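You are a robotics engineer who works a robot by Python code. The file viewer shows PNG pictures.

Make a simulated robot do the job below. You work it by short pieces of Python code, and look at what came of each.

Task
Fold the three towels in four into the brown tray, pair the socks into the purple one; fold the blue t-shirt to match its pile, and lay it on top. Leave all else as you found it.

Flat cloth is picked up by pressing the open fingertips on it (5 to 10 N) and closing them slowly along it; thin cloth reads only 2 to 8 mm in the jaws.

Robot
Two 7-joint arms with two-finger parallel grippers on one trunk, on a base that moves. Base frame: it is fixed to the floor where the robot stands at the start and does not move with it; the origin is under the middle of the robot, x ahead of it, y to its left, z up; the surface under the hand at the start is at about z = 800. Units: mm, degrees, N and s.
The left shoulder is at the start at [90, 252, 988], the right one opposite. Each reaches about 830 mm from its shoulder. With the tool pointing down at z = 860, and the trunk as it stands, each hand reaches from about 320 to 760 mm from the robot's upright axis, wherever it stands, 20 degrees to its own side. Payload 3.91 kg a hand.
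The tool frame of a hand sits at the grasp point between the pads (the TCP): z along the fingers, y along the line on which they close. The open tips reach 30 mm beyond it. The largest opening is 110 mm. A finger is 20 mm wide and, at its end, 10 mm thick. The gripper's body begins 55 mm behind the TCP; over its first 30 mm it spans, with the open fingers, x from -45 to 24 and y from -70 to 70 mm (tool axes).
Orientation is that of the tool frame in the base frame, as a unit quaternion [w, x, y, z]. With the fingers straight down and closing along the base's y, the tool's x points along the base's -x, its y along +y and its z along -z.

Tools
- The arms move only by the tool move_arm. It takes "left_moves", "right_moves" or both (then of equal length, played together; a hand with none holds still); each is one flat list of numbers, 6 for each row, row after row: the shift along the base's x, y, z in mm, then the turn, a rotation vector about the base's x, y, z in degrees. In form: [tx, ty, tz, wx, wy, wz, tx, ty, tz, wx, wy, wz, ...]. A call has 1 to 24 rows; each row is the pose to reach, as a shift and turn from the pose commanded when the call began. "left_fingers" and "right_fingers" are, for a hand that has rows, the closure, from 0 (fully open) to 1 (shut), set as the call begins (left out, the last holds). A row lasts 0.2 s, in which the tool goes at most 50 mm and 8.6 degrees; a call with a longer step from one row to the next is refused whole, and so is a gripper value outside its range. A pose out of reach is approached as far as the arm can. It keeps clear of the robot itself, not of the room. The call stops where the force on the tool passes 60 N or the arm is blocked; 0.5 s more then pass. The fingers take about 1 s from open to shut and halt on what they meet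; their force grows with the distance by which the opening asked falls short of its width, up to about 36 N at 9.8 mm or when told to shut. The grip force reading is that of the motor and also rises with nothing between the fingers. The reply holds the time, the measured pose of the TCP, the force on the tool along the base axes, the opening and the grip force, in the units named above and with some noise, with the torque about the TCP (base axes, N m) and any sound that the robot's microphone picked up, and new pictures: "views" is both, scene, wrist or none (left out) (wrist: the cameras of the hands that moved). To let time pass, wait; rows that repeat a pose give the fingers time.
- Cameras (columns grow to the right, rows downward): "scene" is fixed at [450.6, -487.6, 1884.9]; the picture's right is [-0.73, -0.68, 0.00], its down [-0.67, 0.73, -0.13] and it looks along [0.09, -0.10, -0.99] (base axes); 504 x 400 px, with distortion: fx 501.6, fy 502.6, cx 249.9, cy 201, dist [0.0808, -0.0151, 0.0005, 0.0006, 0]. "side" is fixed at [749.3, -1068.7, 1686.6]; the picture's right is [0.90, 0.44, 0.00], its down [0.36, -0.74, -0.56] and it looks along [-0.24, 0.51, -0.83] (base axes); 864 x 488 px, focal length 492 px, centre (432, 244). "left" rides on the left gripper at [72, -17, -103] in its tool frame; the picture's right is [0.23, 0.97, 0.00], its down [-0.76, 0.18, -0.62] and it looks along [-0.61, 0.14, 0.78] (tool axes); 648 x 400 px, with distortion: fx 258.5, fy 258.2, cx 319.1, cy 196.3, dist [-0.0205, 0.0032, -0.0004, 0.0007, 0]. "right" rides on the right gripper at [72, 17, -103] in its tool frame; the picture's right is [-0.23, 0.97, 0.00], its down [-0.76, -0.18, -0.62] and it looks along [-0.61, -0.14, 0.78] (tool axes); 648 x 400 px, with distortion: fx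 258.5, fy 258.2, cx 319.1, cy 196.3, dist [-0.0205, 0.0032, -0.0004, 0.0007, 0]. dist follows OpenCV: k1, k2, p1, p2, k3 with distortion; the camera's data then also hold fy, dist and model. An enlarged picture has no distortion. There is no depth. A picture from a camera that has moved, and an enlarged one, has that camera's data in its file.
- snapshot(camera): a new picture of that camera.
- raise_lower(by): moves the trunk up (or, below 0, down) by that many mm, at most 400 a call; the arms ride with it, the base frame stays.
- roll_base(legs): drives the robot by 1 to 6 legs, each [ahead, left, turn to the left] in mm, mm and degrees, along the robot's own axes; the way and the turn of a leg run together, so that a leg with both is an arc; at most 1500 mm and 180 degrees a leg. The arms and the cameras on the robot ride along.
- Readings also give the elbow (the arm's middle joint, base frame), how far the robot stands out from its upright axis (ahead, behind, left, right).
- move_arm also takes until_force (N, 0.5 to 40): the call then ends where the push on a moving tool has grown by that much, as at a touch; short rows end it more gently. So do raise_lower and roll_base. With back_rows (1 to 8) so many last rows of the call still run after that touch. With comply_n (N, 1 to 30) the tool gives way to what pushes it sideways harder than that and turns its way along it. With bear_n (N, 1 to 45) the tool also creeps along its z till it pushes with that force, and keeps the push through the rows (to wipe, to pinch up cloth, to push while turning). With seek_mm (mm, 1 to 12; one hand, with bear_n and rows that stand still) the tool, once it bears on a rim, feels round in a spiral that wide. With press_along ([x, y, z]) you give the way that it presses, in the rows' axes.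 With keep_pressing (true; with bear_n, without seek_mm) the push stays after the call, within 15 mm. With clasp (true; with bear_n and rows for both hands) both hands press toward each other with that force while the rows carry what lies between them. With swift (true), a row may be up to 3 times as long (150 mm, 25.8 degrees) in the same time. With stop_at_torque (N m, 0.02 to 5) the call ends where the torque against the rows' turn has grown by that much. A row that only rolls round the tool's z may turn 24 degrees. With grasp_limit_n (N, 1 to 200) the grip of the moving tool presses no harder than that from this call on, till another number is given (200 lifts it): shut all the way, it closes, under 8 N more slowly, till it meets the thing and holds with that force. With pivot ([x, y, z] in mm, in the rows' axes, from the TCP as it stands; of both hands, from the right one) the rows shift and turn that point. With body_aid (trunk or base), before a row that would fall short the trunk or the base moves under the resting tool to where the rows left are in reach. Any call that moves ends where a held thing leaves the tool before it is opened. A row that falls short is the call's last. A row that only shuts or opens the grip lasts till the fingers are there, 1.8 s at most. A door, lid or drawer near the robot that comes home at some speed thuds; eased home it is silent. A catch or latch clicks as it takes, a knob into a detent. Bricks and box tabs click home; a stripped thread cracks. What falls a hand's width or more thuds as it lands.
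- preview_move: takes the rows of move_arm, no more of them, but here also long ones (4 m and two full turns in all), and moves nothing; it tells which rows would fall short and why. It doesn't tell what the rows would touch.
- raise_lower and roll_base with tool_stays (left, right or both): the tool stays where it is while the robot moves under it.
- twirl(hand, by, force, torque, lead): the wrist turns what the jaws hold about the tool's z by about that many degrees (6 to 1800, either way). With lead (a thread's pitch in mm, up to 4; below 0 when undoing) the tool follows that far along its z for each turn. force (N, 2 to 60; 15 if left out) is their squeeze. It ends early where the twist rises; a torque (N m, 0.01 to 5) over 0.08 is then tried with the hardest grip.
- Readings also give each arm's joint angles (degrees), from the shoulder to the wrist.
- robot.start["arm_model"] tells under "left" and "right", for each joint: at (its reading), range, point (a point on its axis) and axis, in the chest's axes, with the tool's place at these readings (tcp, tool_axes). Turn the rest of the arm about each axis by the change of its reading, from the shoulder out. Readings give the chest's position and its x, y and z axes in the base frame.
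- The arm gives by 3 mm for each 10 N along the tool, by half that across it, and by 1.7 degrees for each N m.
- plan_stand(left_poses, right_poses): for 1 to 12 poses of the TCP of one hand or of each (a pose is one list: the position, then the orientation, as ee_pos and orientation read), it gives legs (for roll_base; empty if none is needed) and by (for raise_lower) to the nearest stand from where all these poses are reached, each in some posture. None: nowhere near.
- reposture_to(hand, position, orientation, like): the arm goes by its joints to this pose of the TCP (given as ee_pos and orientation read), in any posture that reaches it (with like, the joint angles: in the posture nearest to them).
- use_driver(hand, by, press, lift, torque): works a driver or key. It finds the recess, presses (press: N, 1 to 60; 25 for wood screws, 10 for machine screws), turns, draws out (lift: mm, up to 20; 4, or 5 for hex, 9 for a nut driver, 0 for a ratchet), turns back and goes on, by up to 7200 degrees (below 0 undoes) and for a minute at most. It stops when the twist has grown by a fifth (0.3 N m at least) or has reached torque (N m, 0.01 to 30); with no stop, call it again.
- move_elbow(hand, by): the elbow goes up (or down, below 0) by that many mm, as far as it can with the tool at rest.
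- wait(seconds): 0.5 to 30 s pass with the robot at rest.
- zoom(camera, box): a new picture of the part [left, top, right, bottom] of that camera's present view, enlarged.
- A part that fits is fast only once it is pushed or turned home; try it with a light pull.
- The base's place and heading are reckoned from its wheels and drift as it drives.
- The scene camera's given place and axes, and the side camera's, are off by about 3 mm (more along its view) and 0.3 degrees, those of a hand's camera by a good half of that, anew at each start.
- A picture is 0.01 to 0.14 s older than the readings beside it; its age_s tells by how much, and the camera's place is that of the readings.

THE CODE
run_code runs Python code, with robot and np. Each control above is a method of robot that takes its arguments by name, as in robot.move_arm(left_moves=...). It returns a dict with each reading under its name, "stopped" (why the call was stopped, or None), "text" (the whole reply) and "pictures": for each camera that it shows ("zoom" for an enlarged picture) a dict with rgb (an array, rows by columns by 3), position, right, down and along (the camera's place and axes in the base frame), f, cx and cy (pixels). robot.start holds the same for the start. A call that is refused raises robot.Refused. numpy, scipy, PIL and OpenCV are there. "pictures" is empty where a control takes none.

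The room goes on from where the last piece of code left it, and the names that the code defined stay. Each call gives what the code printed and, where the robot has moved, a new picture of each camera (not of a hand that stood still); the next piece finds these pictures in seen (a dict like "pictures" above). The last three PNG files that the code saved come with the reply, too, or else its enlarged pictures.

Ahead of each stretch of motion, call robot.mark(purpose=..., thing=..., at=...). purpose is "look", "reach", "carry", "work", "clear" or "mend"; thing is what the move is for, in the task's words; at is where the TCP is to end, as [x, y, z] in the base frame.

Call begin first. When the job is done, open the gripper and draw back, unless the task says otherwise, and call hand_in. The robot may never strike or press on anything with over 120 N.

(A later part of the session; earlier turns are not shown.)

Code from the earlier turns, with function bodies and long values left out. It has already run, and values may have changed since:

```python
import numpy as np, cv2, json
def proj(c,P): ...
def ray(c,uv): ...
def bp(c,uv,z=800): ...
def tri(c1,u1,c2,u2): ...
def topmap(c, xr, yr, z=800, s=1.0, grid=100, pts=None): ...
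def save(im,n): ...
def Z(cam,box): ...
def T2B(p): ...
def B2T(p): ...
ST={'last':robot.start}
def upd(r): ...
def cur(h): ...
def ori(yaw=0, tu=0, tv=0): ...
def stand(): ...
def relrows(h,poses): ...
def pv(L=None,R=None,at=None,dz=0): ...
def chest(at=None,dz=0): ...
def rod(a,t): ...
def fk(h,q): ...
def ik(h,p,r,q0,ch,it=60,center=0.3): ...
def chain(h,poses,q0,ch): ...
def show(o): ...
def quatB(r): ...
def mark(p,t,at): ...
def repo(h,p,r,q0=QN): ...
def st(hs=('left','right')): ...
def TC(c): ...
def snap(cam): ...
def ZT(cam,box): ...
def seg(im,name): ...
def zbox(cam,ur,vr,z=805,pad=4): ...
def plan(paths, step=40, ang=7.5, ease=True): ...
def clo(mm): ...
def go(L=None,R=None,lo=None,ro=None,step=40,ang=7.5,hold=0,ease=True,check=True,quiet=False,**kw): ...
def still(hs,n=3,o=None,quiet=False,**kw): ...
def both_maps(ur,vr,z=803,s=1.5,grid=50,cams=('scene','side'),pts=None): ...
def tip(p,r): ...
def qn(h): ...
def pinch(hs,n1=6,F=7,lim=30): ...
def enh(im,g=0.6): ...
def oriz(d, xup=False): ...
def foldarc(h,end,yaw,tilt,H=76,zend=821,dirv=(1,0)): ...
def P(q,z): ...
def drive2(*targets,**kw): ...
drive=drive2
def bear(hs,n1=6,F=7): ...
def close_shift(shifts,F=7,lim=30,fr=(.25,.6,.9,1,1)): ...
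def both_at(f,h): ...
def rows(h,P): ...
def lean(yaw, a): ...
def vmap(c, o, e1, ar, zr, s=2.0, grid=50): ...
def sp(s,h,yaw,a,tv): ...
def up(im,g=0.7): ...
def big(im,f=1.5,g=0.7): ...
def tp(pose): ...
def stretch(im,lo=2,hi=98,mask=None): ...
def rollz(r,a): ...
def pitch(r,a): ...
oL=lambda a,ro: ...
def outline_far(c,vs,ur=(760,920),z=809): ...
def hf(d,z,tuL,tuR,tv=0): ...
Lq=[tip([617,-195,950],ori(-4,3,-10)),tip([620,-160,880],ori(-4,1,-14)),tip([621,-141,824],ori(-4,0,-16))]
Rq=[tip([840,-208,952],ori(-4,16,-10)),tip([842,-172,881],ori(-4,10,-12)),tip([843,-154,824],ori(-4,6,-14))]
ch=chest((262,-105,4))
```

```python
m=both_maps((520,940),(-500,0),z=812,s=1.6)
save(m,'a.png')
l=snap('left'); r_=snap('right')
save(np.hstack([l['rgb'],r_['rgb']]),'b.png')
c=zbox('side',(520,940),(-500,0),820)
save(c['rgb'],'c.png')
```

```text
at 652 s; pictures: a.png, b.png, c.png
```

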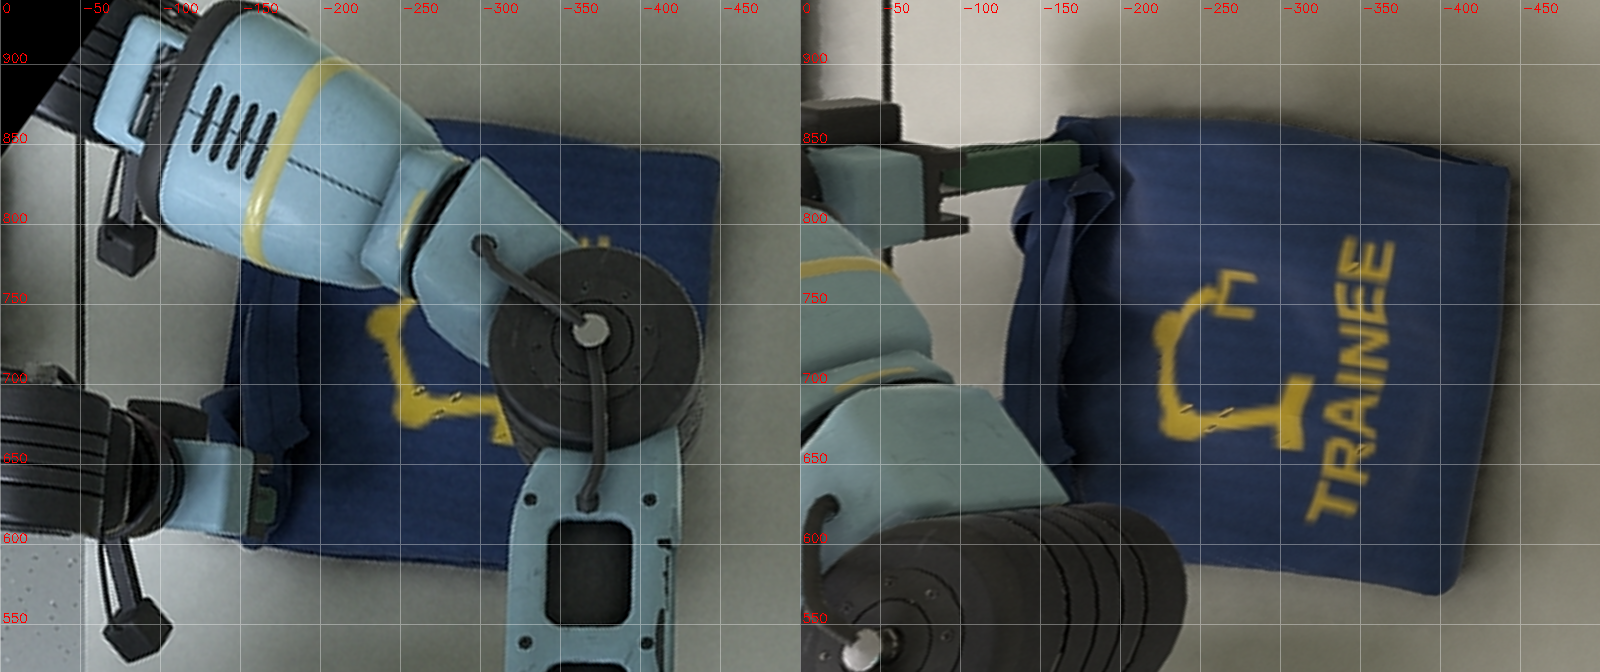

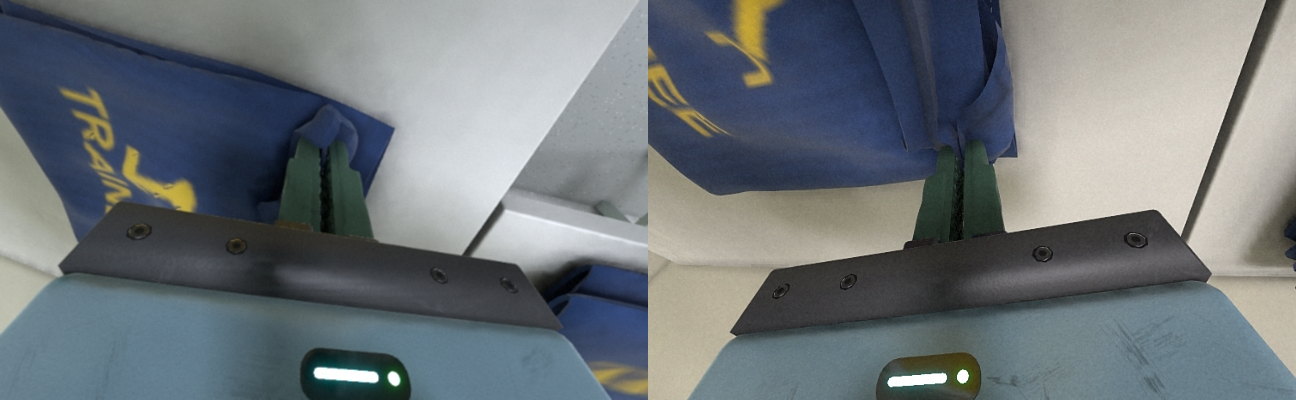

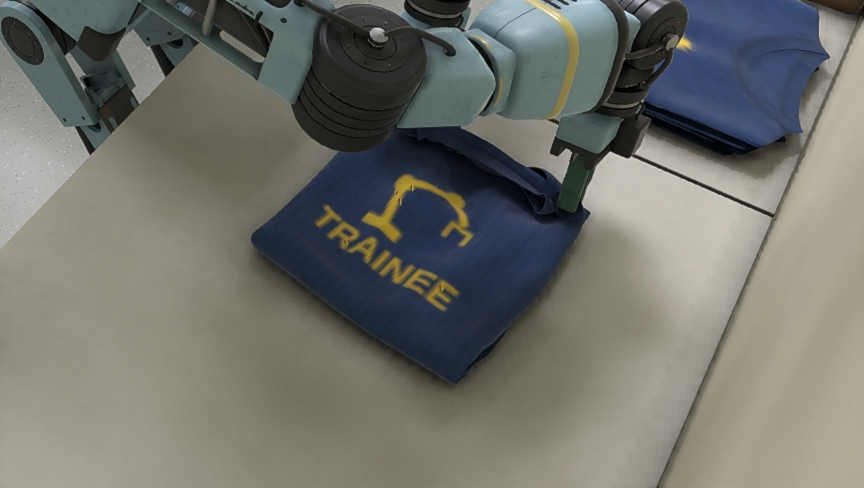

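```python
c=ZT('right',[190,0,420,200]); save(up(c['rgb'],0.6),'a.png')
c=ZT('side',[400,100,620,260]); save(up(c['rgb'],0.6),'b.png')
c=ZT('left',[230,70,430,230]); save(up(c['rgb'],0.6),'c.png')
```

```text
at 652 s; pictures: a.png, b.png, c.png
```

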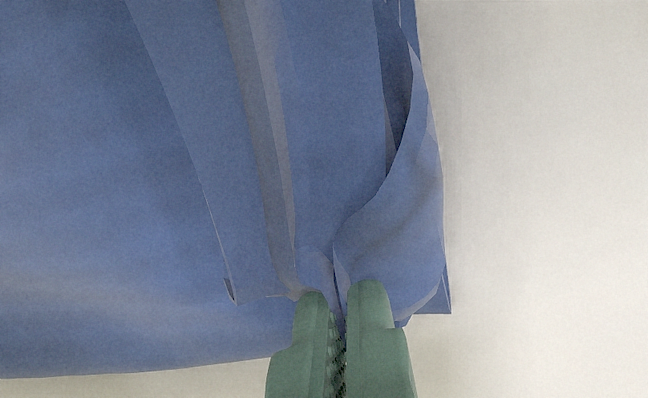

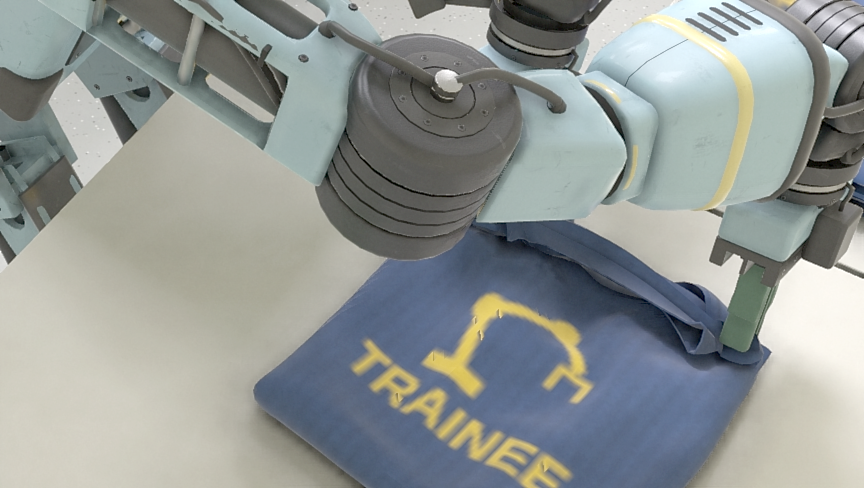

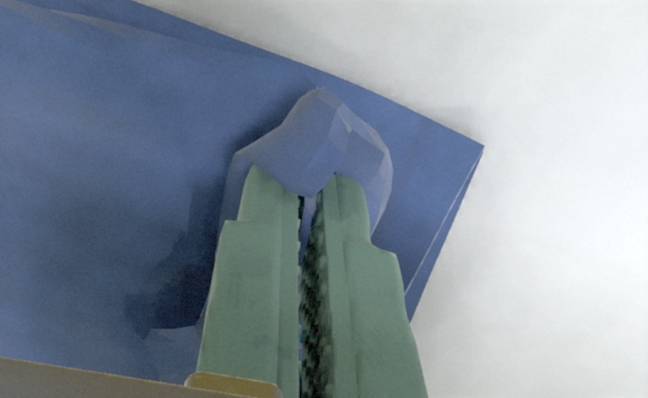

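```python
cr=ZT('right',[190,0,420,200]); cl=ZT('left',[230,70,430,230])
for z in (818,826,834):
    print(z,'far tip',bp(cr,(230,298),z),'edge mid',bp(cr,(128,5),z),'near tip',bp(cl,(145,335),z),'near shoulder',bp(cl,(318,88),z))
print('hem far',bp(cr,(451,314),804),'hem near',bp(cl,(484,147),804))
for h in ('left','right'):
    print(h,[ (j['at'] if 'at' in j else None, j['range']) for j in (robot.start['arm_model'][h]['joints'] if 'joints' in robot.start['arm_model'][h] else [])])
print(robot.start['arm_model']['left'].keys() if isinstance(robot.start['arm_model']['left'],dict) else robot.start['arm_model']['left'])
```

```text
818 far tip [ 837.3 -196.6  818. ] edge mid [ 761.  -180.3  818. ] near tip [ 682.3 -182.3  818. ] near shoulder [ 594.4 -141.8  818. ]
826 far tip [ 832.1 -190.3  826. ] edge mid [ 760.8 -175.1  826. ] near tip [ 674.5 -178.4  826. ] near shoulder [ 591.6 -140.3  826. ]
834 far tip [ 826.8 -184.   834. ] edge mid [ 760.6 -169.9  834. ] near tip [ 666.6 -174.5  834. ] near shoulder [ 588.9 -138.7  834. ]
hem far [ 865.4 -130.2  804. ] hem near [ 603.  -102.5  804. ]
left []
right []
dict_keys(['at', 'range', 'point', 'axis', 'slides', 'tcp', 'tool_axes'])
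at 652 s; pictures: 1074_zoom.png, 1075_zoom.png
```

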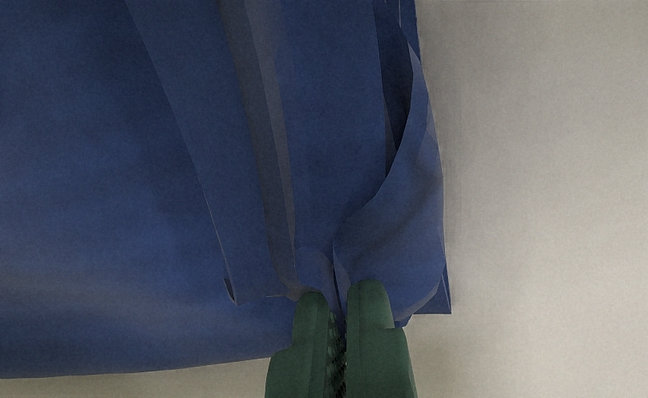

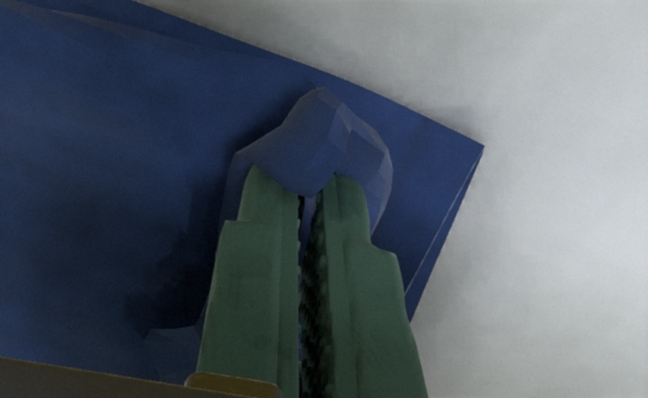

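```python
print(robot.start['arm_model']['left']['range'])
L1=[tip((623,-141,836),ori(-4,0,-12)), tip((636,-156,852),ori(-4,-1,0)), tip((650,-172,840),ori(-4,-2,10))]
R1=[tip((842,-155,836),ori(-4,6,-11)), tip((838,-170,852),ori(-4,5,0)), tip((830,-186,840),ori(-4,4,10))]
L2=[tip((650,-174,824),ori(-4,-2,10)), tip((654,-90,822),ori(-4,-2,10)), tip((657,-38,819),ori(-4,-2,10)), tip((655,-30,860),ori(-4,-2,5))]
R2=[tip((829,-190,824),ori(-4,4,10)), tip((835,-108,822),ori(-4,4,10)), tip((839,-56,819),ori(-4,4,10)), tip((839,-48,860),ori(-4,4,5))]
print(pv(L1+L2,R1+R2))
```

```text
[[-66.0, 170.0], [-23.0, 147.0], [-147.0, 147.0], [2.0, 144.0], [-164.0, 164.0], [-115.0, 115.0], [-172.0, 172.0]]
every row is in reach
at 652 s; pictures: scene, side
```

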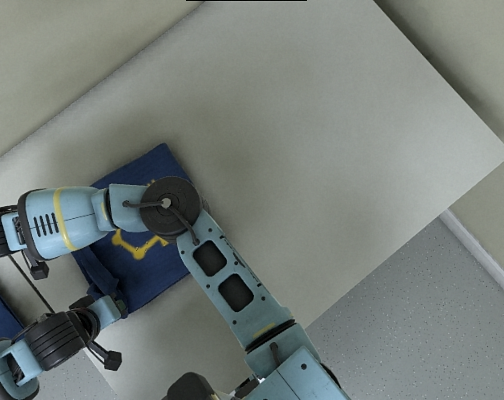

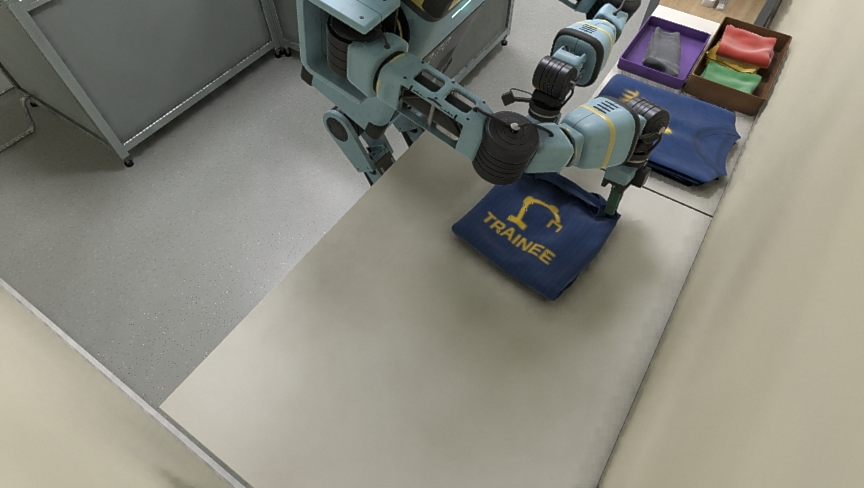

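```python
mark('work','blue t-shirt: let go of the shoulders and turn the collar band out',(650,-172,870))
out=plan({'left':L1,'right':R1},step=14,ang=5)
a={}
for h in out:
    P_=[cur(h)]+out[h]; a[h+'_moves']=relrows(h,P_); a[h+'_fingers']=clo(48)
print(len(P_))
r=upd(robot.move_arm(**a)); print(r['stopped']); st()
save(both_maps((520,940),(-500,0),z=812,s=1.6),'a.png')
cr=ZT('right',[150,0,480,220]); cl=ZT('left',[150,20,480,240]); save(np.hstack([up(cl['rgb'],.6),up(cr['rgb'],.6)]),'b.png')
c=zbox('side',(560,900),(-300,-50),820); save(up(c['rgb']),'c.png')
```

```text
8
None
left p [ 651.4 -177.4  869. ] z-axis [ -4.  17. -98.] F [1.8 0.1 0. ] open 47.9 grip 0.0 q [103  -7 -94  86  80 -96  86]
right p [ 828.2 -190.9  869.5] z-axis [  7.  18. -98.] F [ 0.5 -0.3  0.4] open 48.3 grip 0.1 q [ 98  29 -81  86  77 -78  63]
at 659 s; pictures: scene, right, left, side, a.png, b.png, c.png
```

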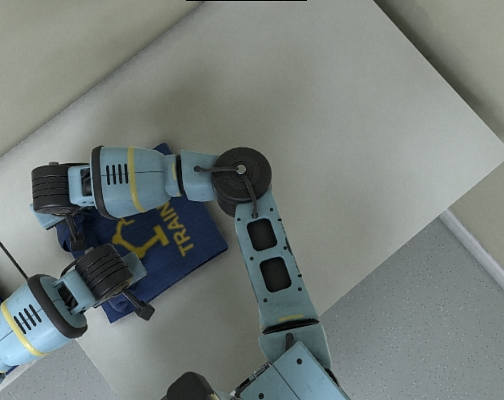

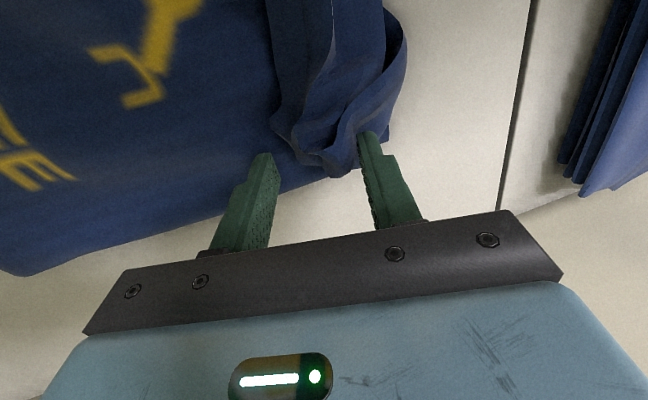

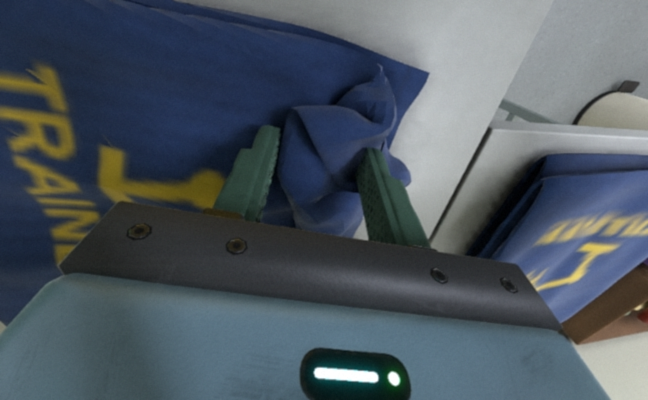

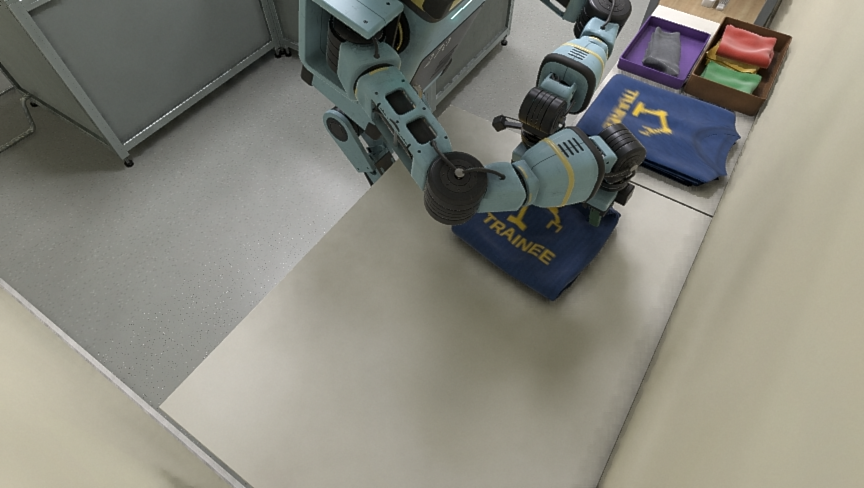

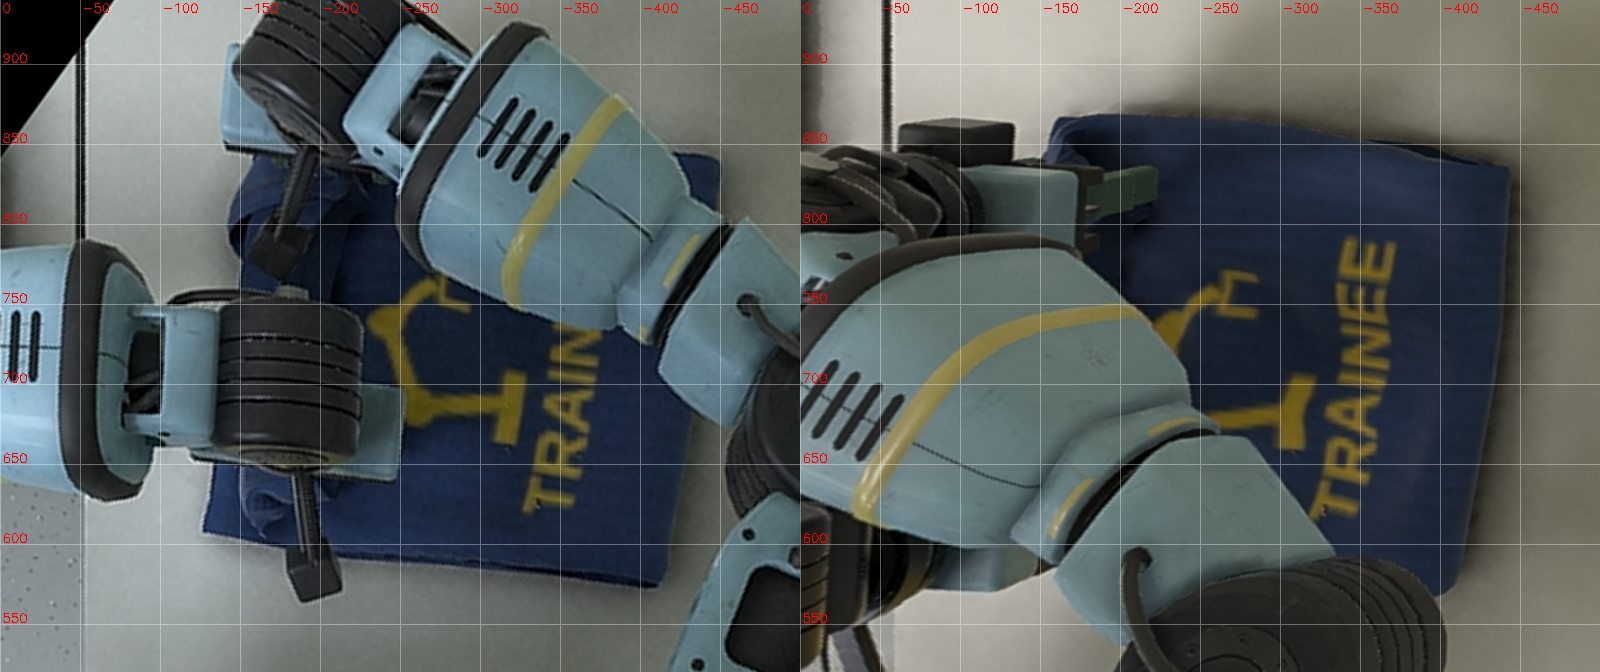

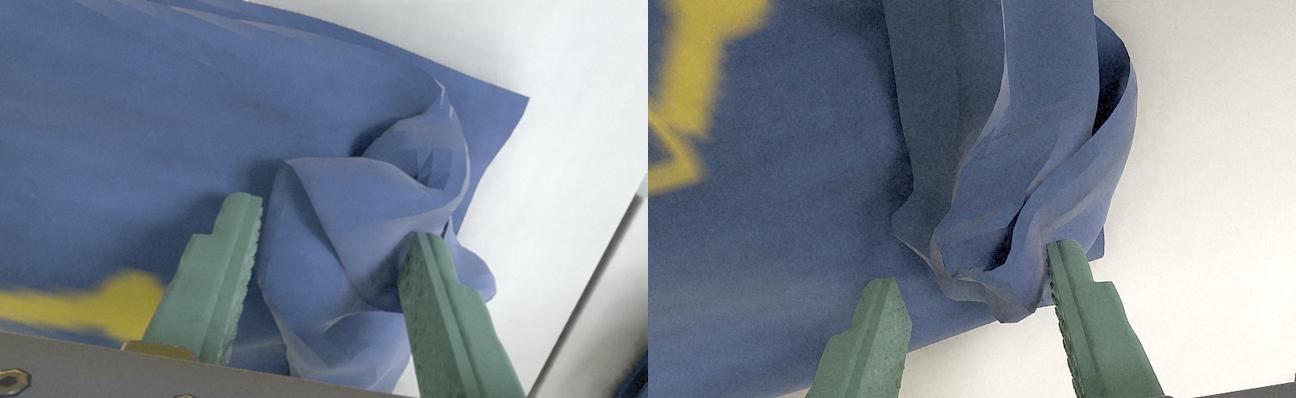

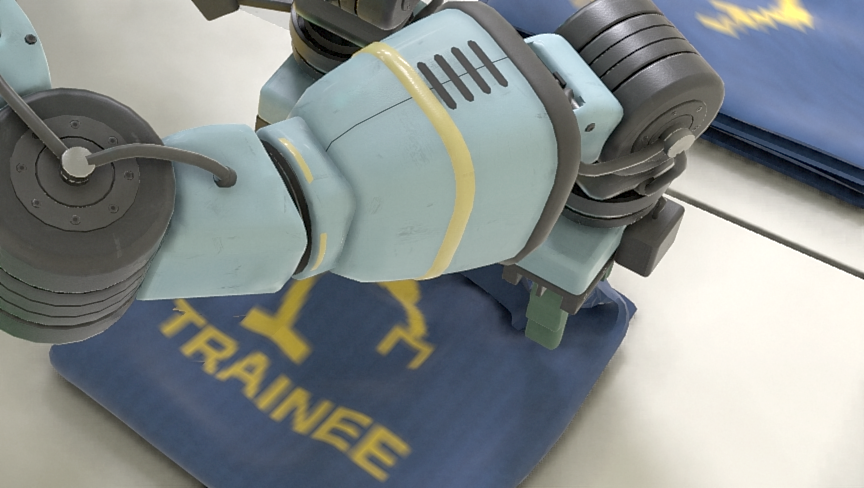

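```python
ml=topmap(cl,(570,730),(-240,-70),z=826,s=4,grid=20); mr=topmap(cr,(730,890),(-240,-70),z=826,s=4,grid=20)
save(up(np.hstack([ml,mr]),.7),'a.png')
```

```text
at 659 s; pictures: a.png
```

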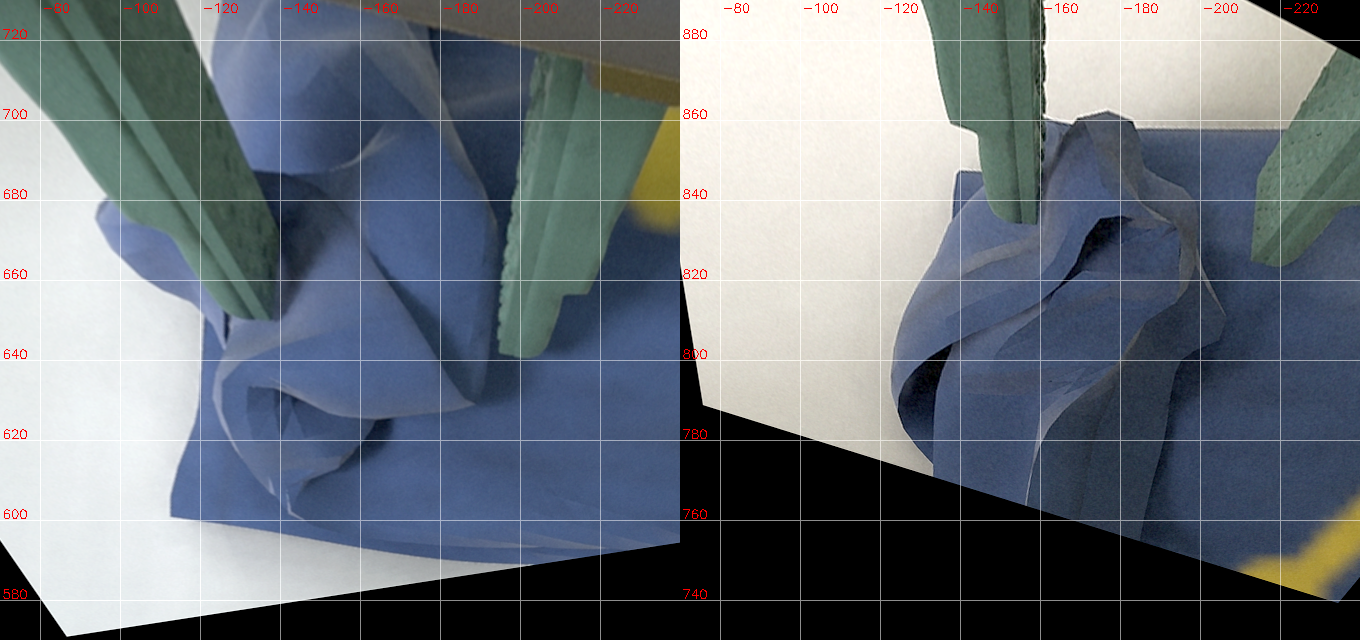

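```python
oL=ori(-4,-2,17); oR=ori(-4,4,17)
L2=[tip((648,-180,827),oL), tip((648,-130,826),oL), tip((650,-75,823),oL), tip((652,-28,820),oL), tip((650,-22,875),ori(-4,-2,8))]
R2=[tip((823,-196,827),oR), tip((828,-148,826),oR), tip((833,-95,823),oR), tip((837,-48,820),oR), tip((839,-42,875),ori(-4,4,8))]
print(pv(L2,R2))
mark('work','blue t-shirt: stroke the collar band out flat',L2[-1][0])
go(L=L2,R=R2,step=20,ang=6)
save(both_maps((520,940),(-500,50),z=812,s=1.5),'a.png')
cr=snap('right'); cl=snap('left'); save(np.hstack([up(cl['rgb'],.6),up(cr['rgb'],.6)]),'b.png')
```

```text
every row is in reach
left p [651.  -26.1 905.4] z-axis [ -3.  14. -99.] F [1.6 0.3 0.4] open 47.9 grip 0.0 q [108  21 -93 112  83 -95  85]
right p [837.1 -45.5 904.9] z-axis [  7.  13. -99.] F [ 0.4 -0.4  0.5] open 48.3 grip 0.0 q [104   4 -82  66  77 -83  68]
at 663 s; pictures: scene, right, left, side, a.png, b.png
```

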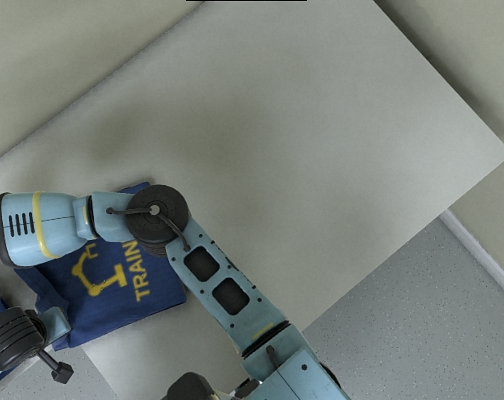

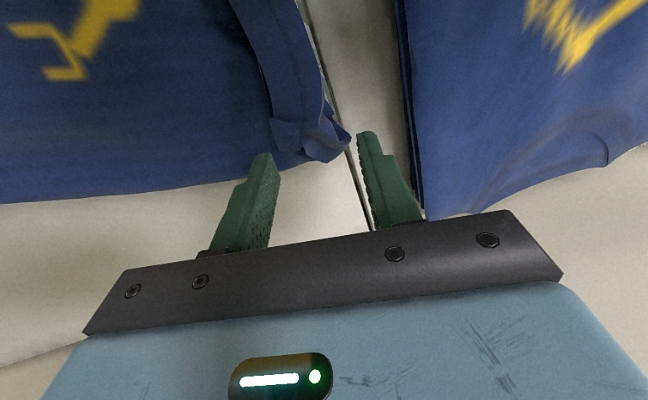

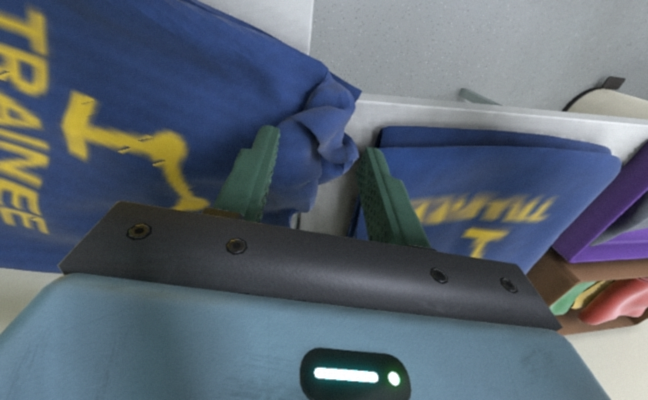

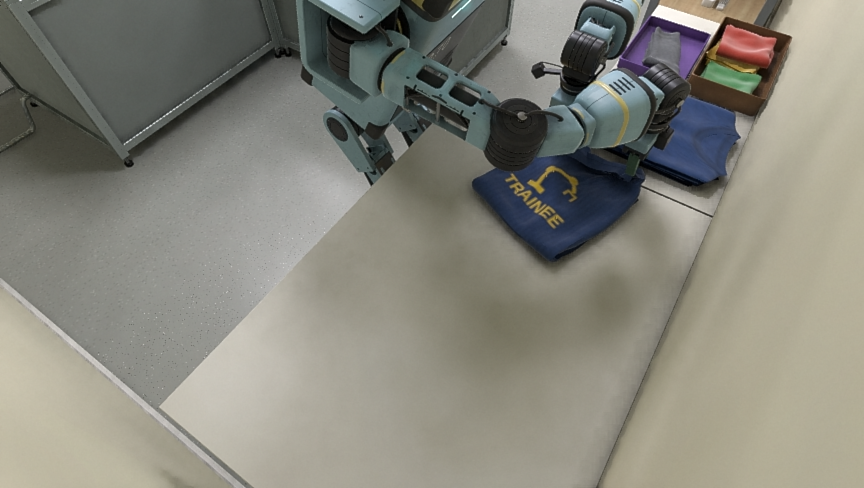

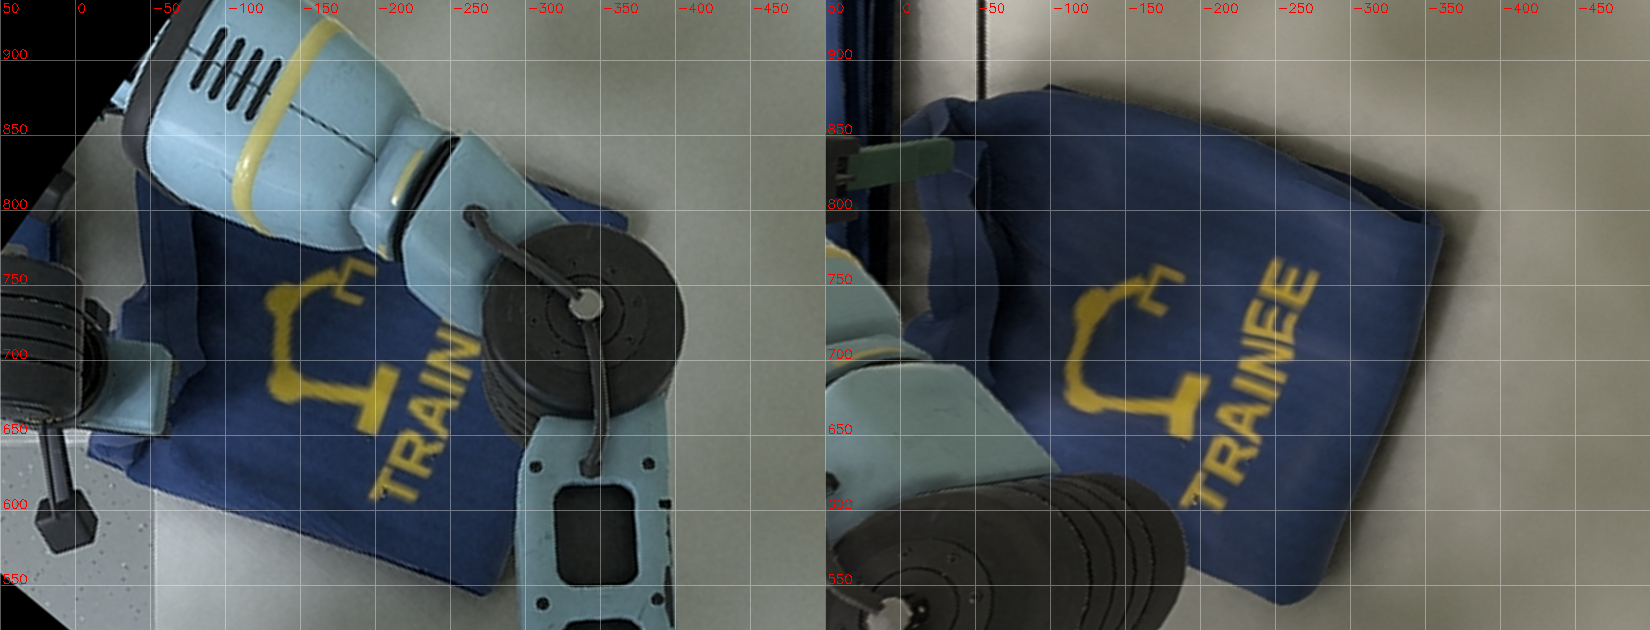

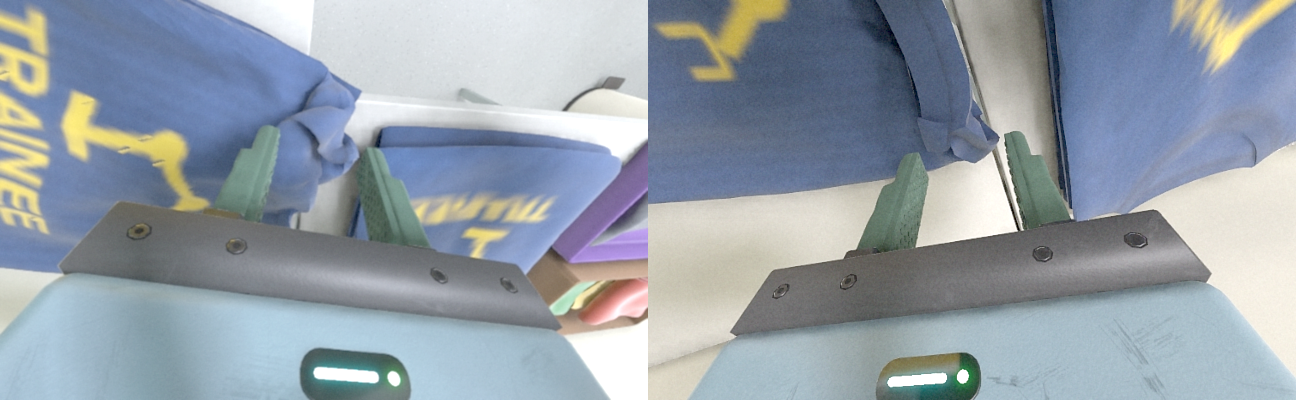

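```python
cl=ZT('left',[190,20,450,240]); cr=ZT('right',[170,0,430,200])
save(np.hstack([up(cl['rgb'],.6),up(cr['rgb'],.6)]),'a.png')
ml=topmap(snap('left'),(540,900),(-360,60),z=814,s=2,grid=50); mr=topmap(snap('right'),(540,900),(-360,60),z=814,s=2,grid=50)
save(up(np.hstack([ml,mr]),.7),'b.png')
c=zbox('scene',(560,900),(-150,20),820); c2=zbox('side',(640,900),(-150,20),820)
save(np.hstack([up(cv2.resize(c['rgb'],(756,600)),.6),up(cv2.resize(c2['rgb'],(1062,600)),.6)]),'c.png')
```

```text
at 663 s; pictures: a.png, b.png, c.png
```

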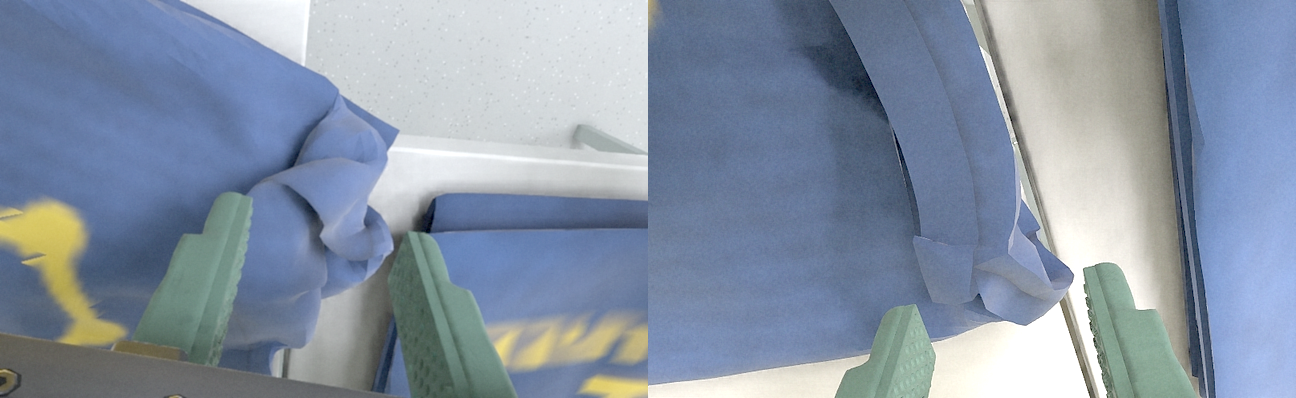

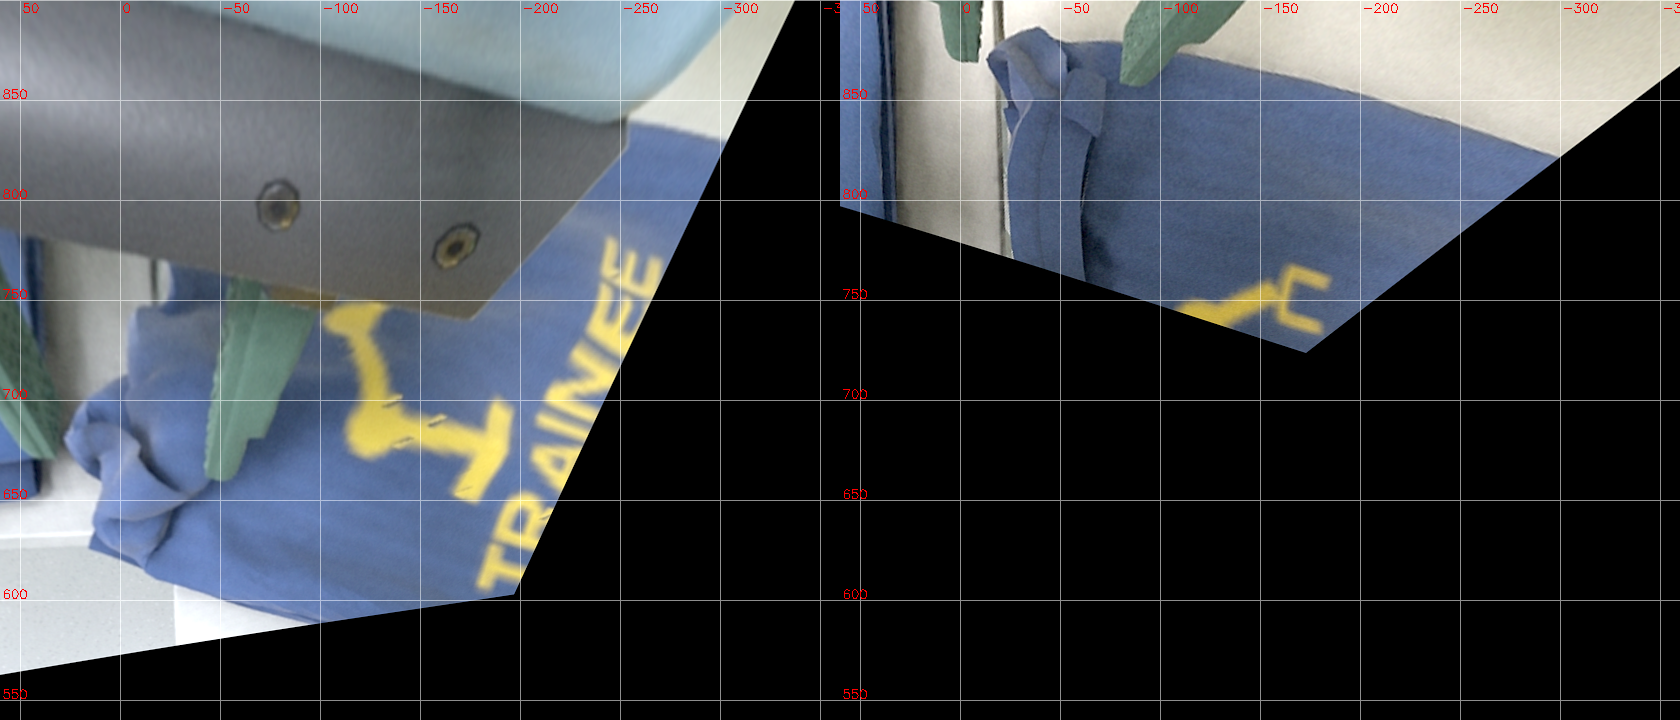

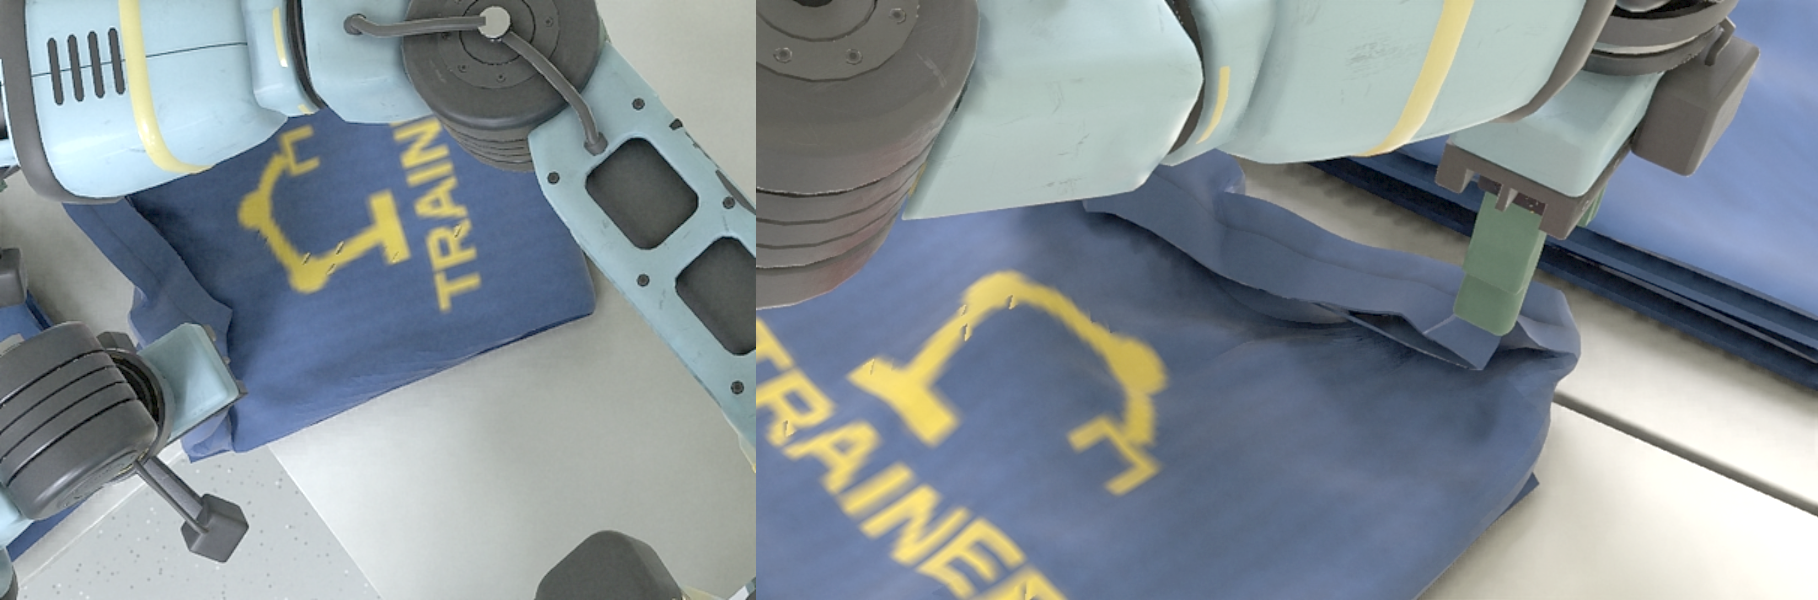

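```python
import os,glob
fs=sorted(glob.glob('*.png'),key=os.path.getmtime); print(os.getcwd(),len(fs),fs[-40:])
cs=zbox('side',(640,1050),(-20,320),833)
m1=topmap(cs,(640,1050),(-20,320),z=834,s=2,grid=50)
cs2=zbox('side',(520,930),(-380,-0),815)
m2=topmap(cs2,(520,930),(-380,20),z=820,s=2,grid=50)
save(up(np.hstack([m1,m2]),.7),'a.png')
```

```text
/workdir/runs/start0 21 ['z3.png', 'm1.png', 'socks_map.png', 'side.png', 'scene.png', 'legs.png', 'z2.png', 'z1.png', 'p1.png', 'p2.png', 's1.png', 's2.png', 's.png', 'v.png', 'r.png', 'l.png', 'm.png', 'm2.png', 'a.png', 'b.png', 'c.png']
at 663 s; pictures: a.png
```

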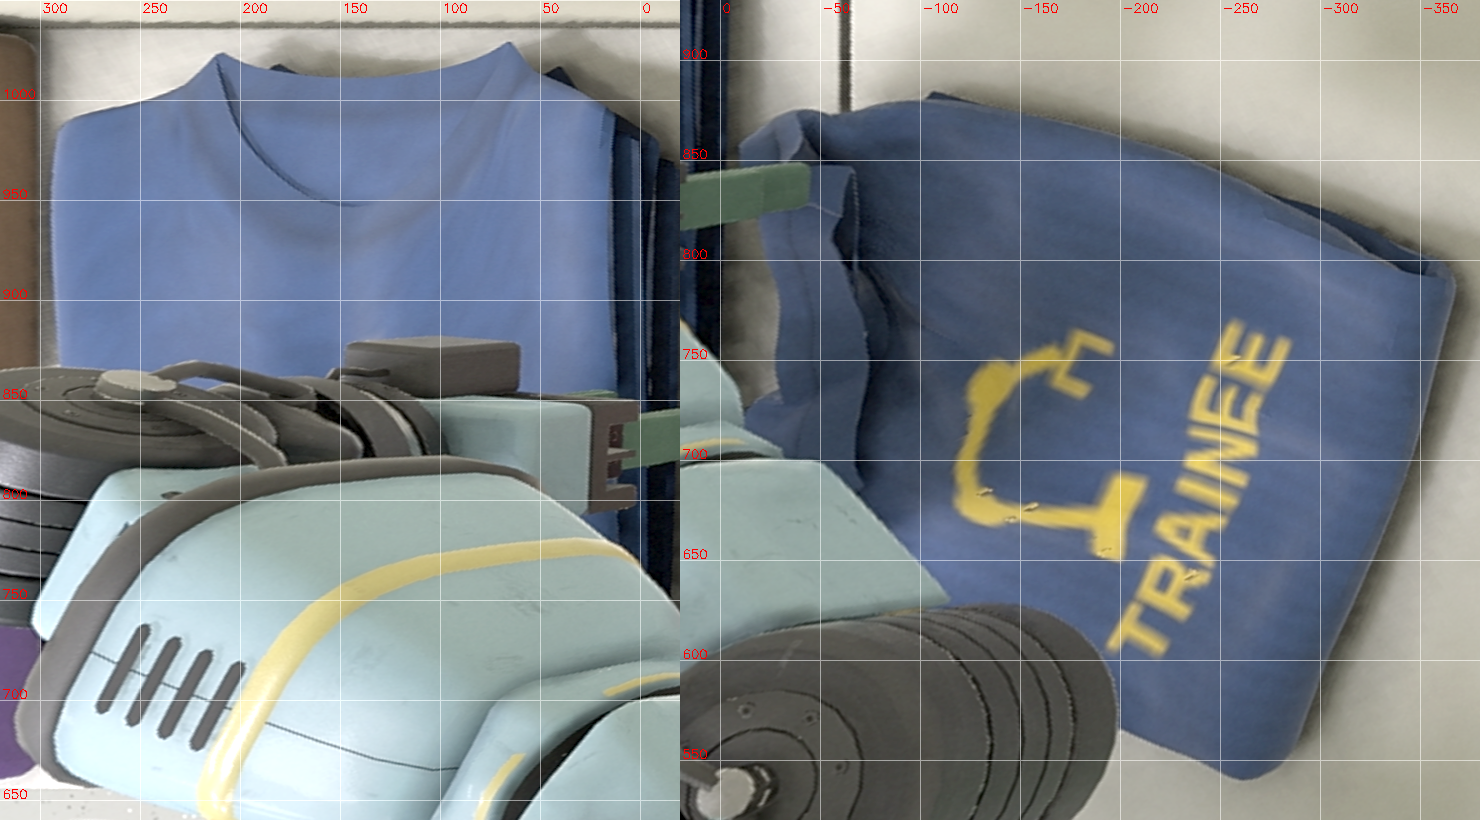

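```python
th=np.radians(17); A_=np.array([np.sin(th),np.cos(th)]); B_=np.array([np.cos(th),-np.sin(th)]); F_=np.array([677,-294.])
def S(s,t,z): q=F_+s*A_+t*B_; return np.array([q[0],q[1],z])
oR=ori(73); 
for yl in (-107,73):
    oL=lean(yl,-6 if yl<0 else 6)
    L=[tip((670,-35,880),ori(-4+(yl+4)*0.4)), tip(S(222,-35,852),oL)]
    R=[tip((790,-175,880),ori(28,2,3)), tip(S(45,-35,835),oR)]
    print(yl,np.round(oL.as_matrix()[:,2],2),pv(L,R))
    print(pv(L+[tip(S(222,-35,812),oL)]*2,R+[tip(S(45,-35,806),oR),tip(S(-105,-35,806),oR)]))
print(S(222,-35,0),S(45,-35,0),S(-105,-35,0))
```

```text
-107 [ 0.   0.1 -1. ] every row is in reach
every row is in reach
73 [ 0.   0.1 -1. ] every row is in reach
every row is in reach
[708.4 -71.5   0. ] [ 656.7 -240.7    0. ] [ 612.8 -384.2    0. ]
at 663 s; pictures: scene, side
```

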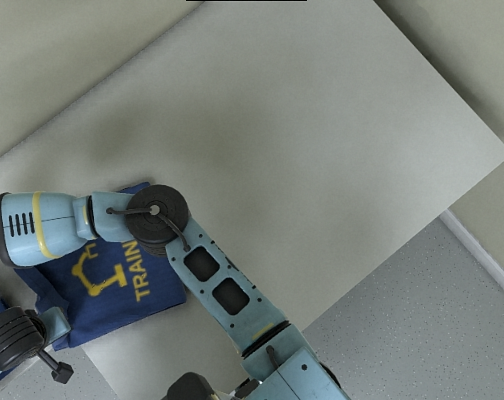

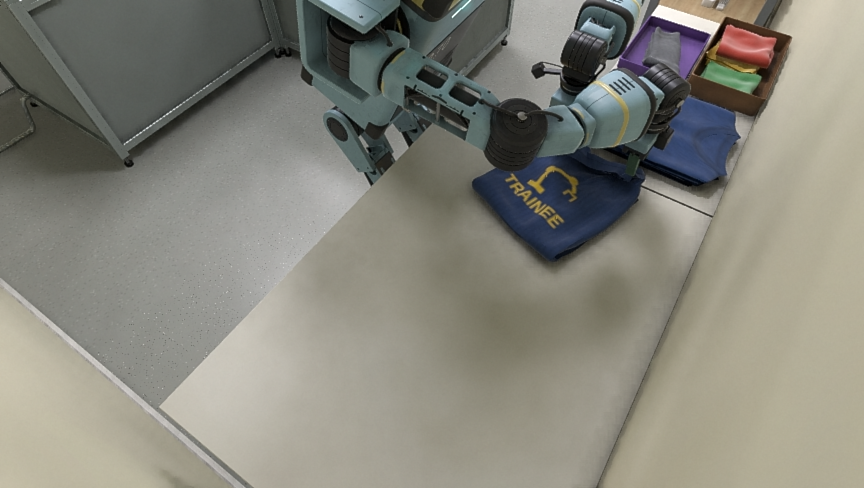

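```python
oL=lean(-107,-5)
L=[tip((670,-35,880),ori(-45)), tip(S(220,-35,850),oL)]
R=[tip((790,-175,880),ori(28,2,3)), tip(S(45,-35,832),oR)]
mark('mend','blue t-shirt: hold it near the fold to smooth the turned-back collar',R[-1][0])
go(L=L,R=R,lo=100,ro=100,step=35,ang=7.5)
cl=snap('left'); cr=snap('right')
save(np.hstack([big(cl['rgb'],1.3,.6),big(cr['rgb'],1.3,.6)]),'a.png')
c=zbox('left',(600,900),(-100,30),815)
pts=[S(220,-35+d,0) for d in(-55,55)]
save(up(np.hstack([topmap(cl,(560,920),(-260,60),z=818,s=2.2,grid=50,pts=pts),topmap(zbox('side',(560,920),(-260,60),818),(560,920),(-260,60),z=822,s=2.2,grid=50)]),.7),'b.png')
```

```text
left p [707.2 -76.  879.1] z-axis [   3.    9. -100.] F [1.3 0.9 0.4] open 99.9 grip 0.0 q [109  12 -97  97  81 -87 -25]
right p [ 656.  -241.4  861.1] z-axis [  -0.    0. -100.] F [ 0.2 -0.3  0.1] open 99.9 grip 0.0 q [100  42 -92 124  74 -86  12]
at 666 s; pictures: scene, right, left, side, a.png, b.png
```

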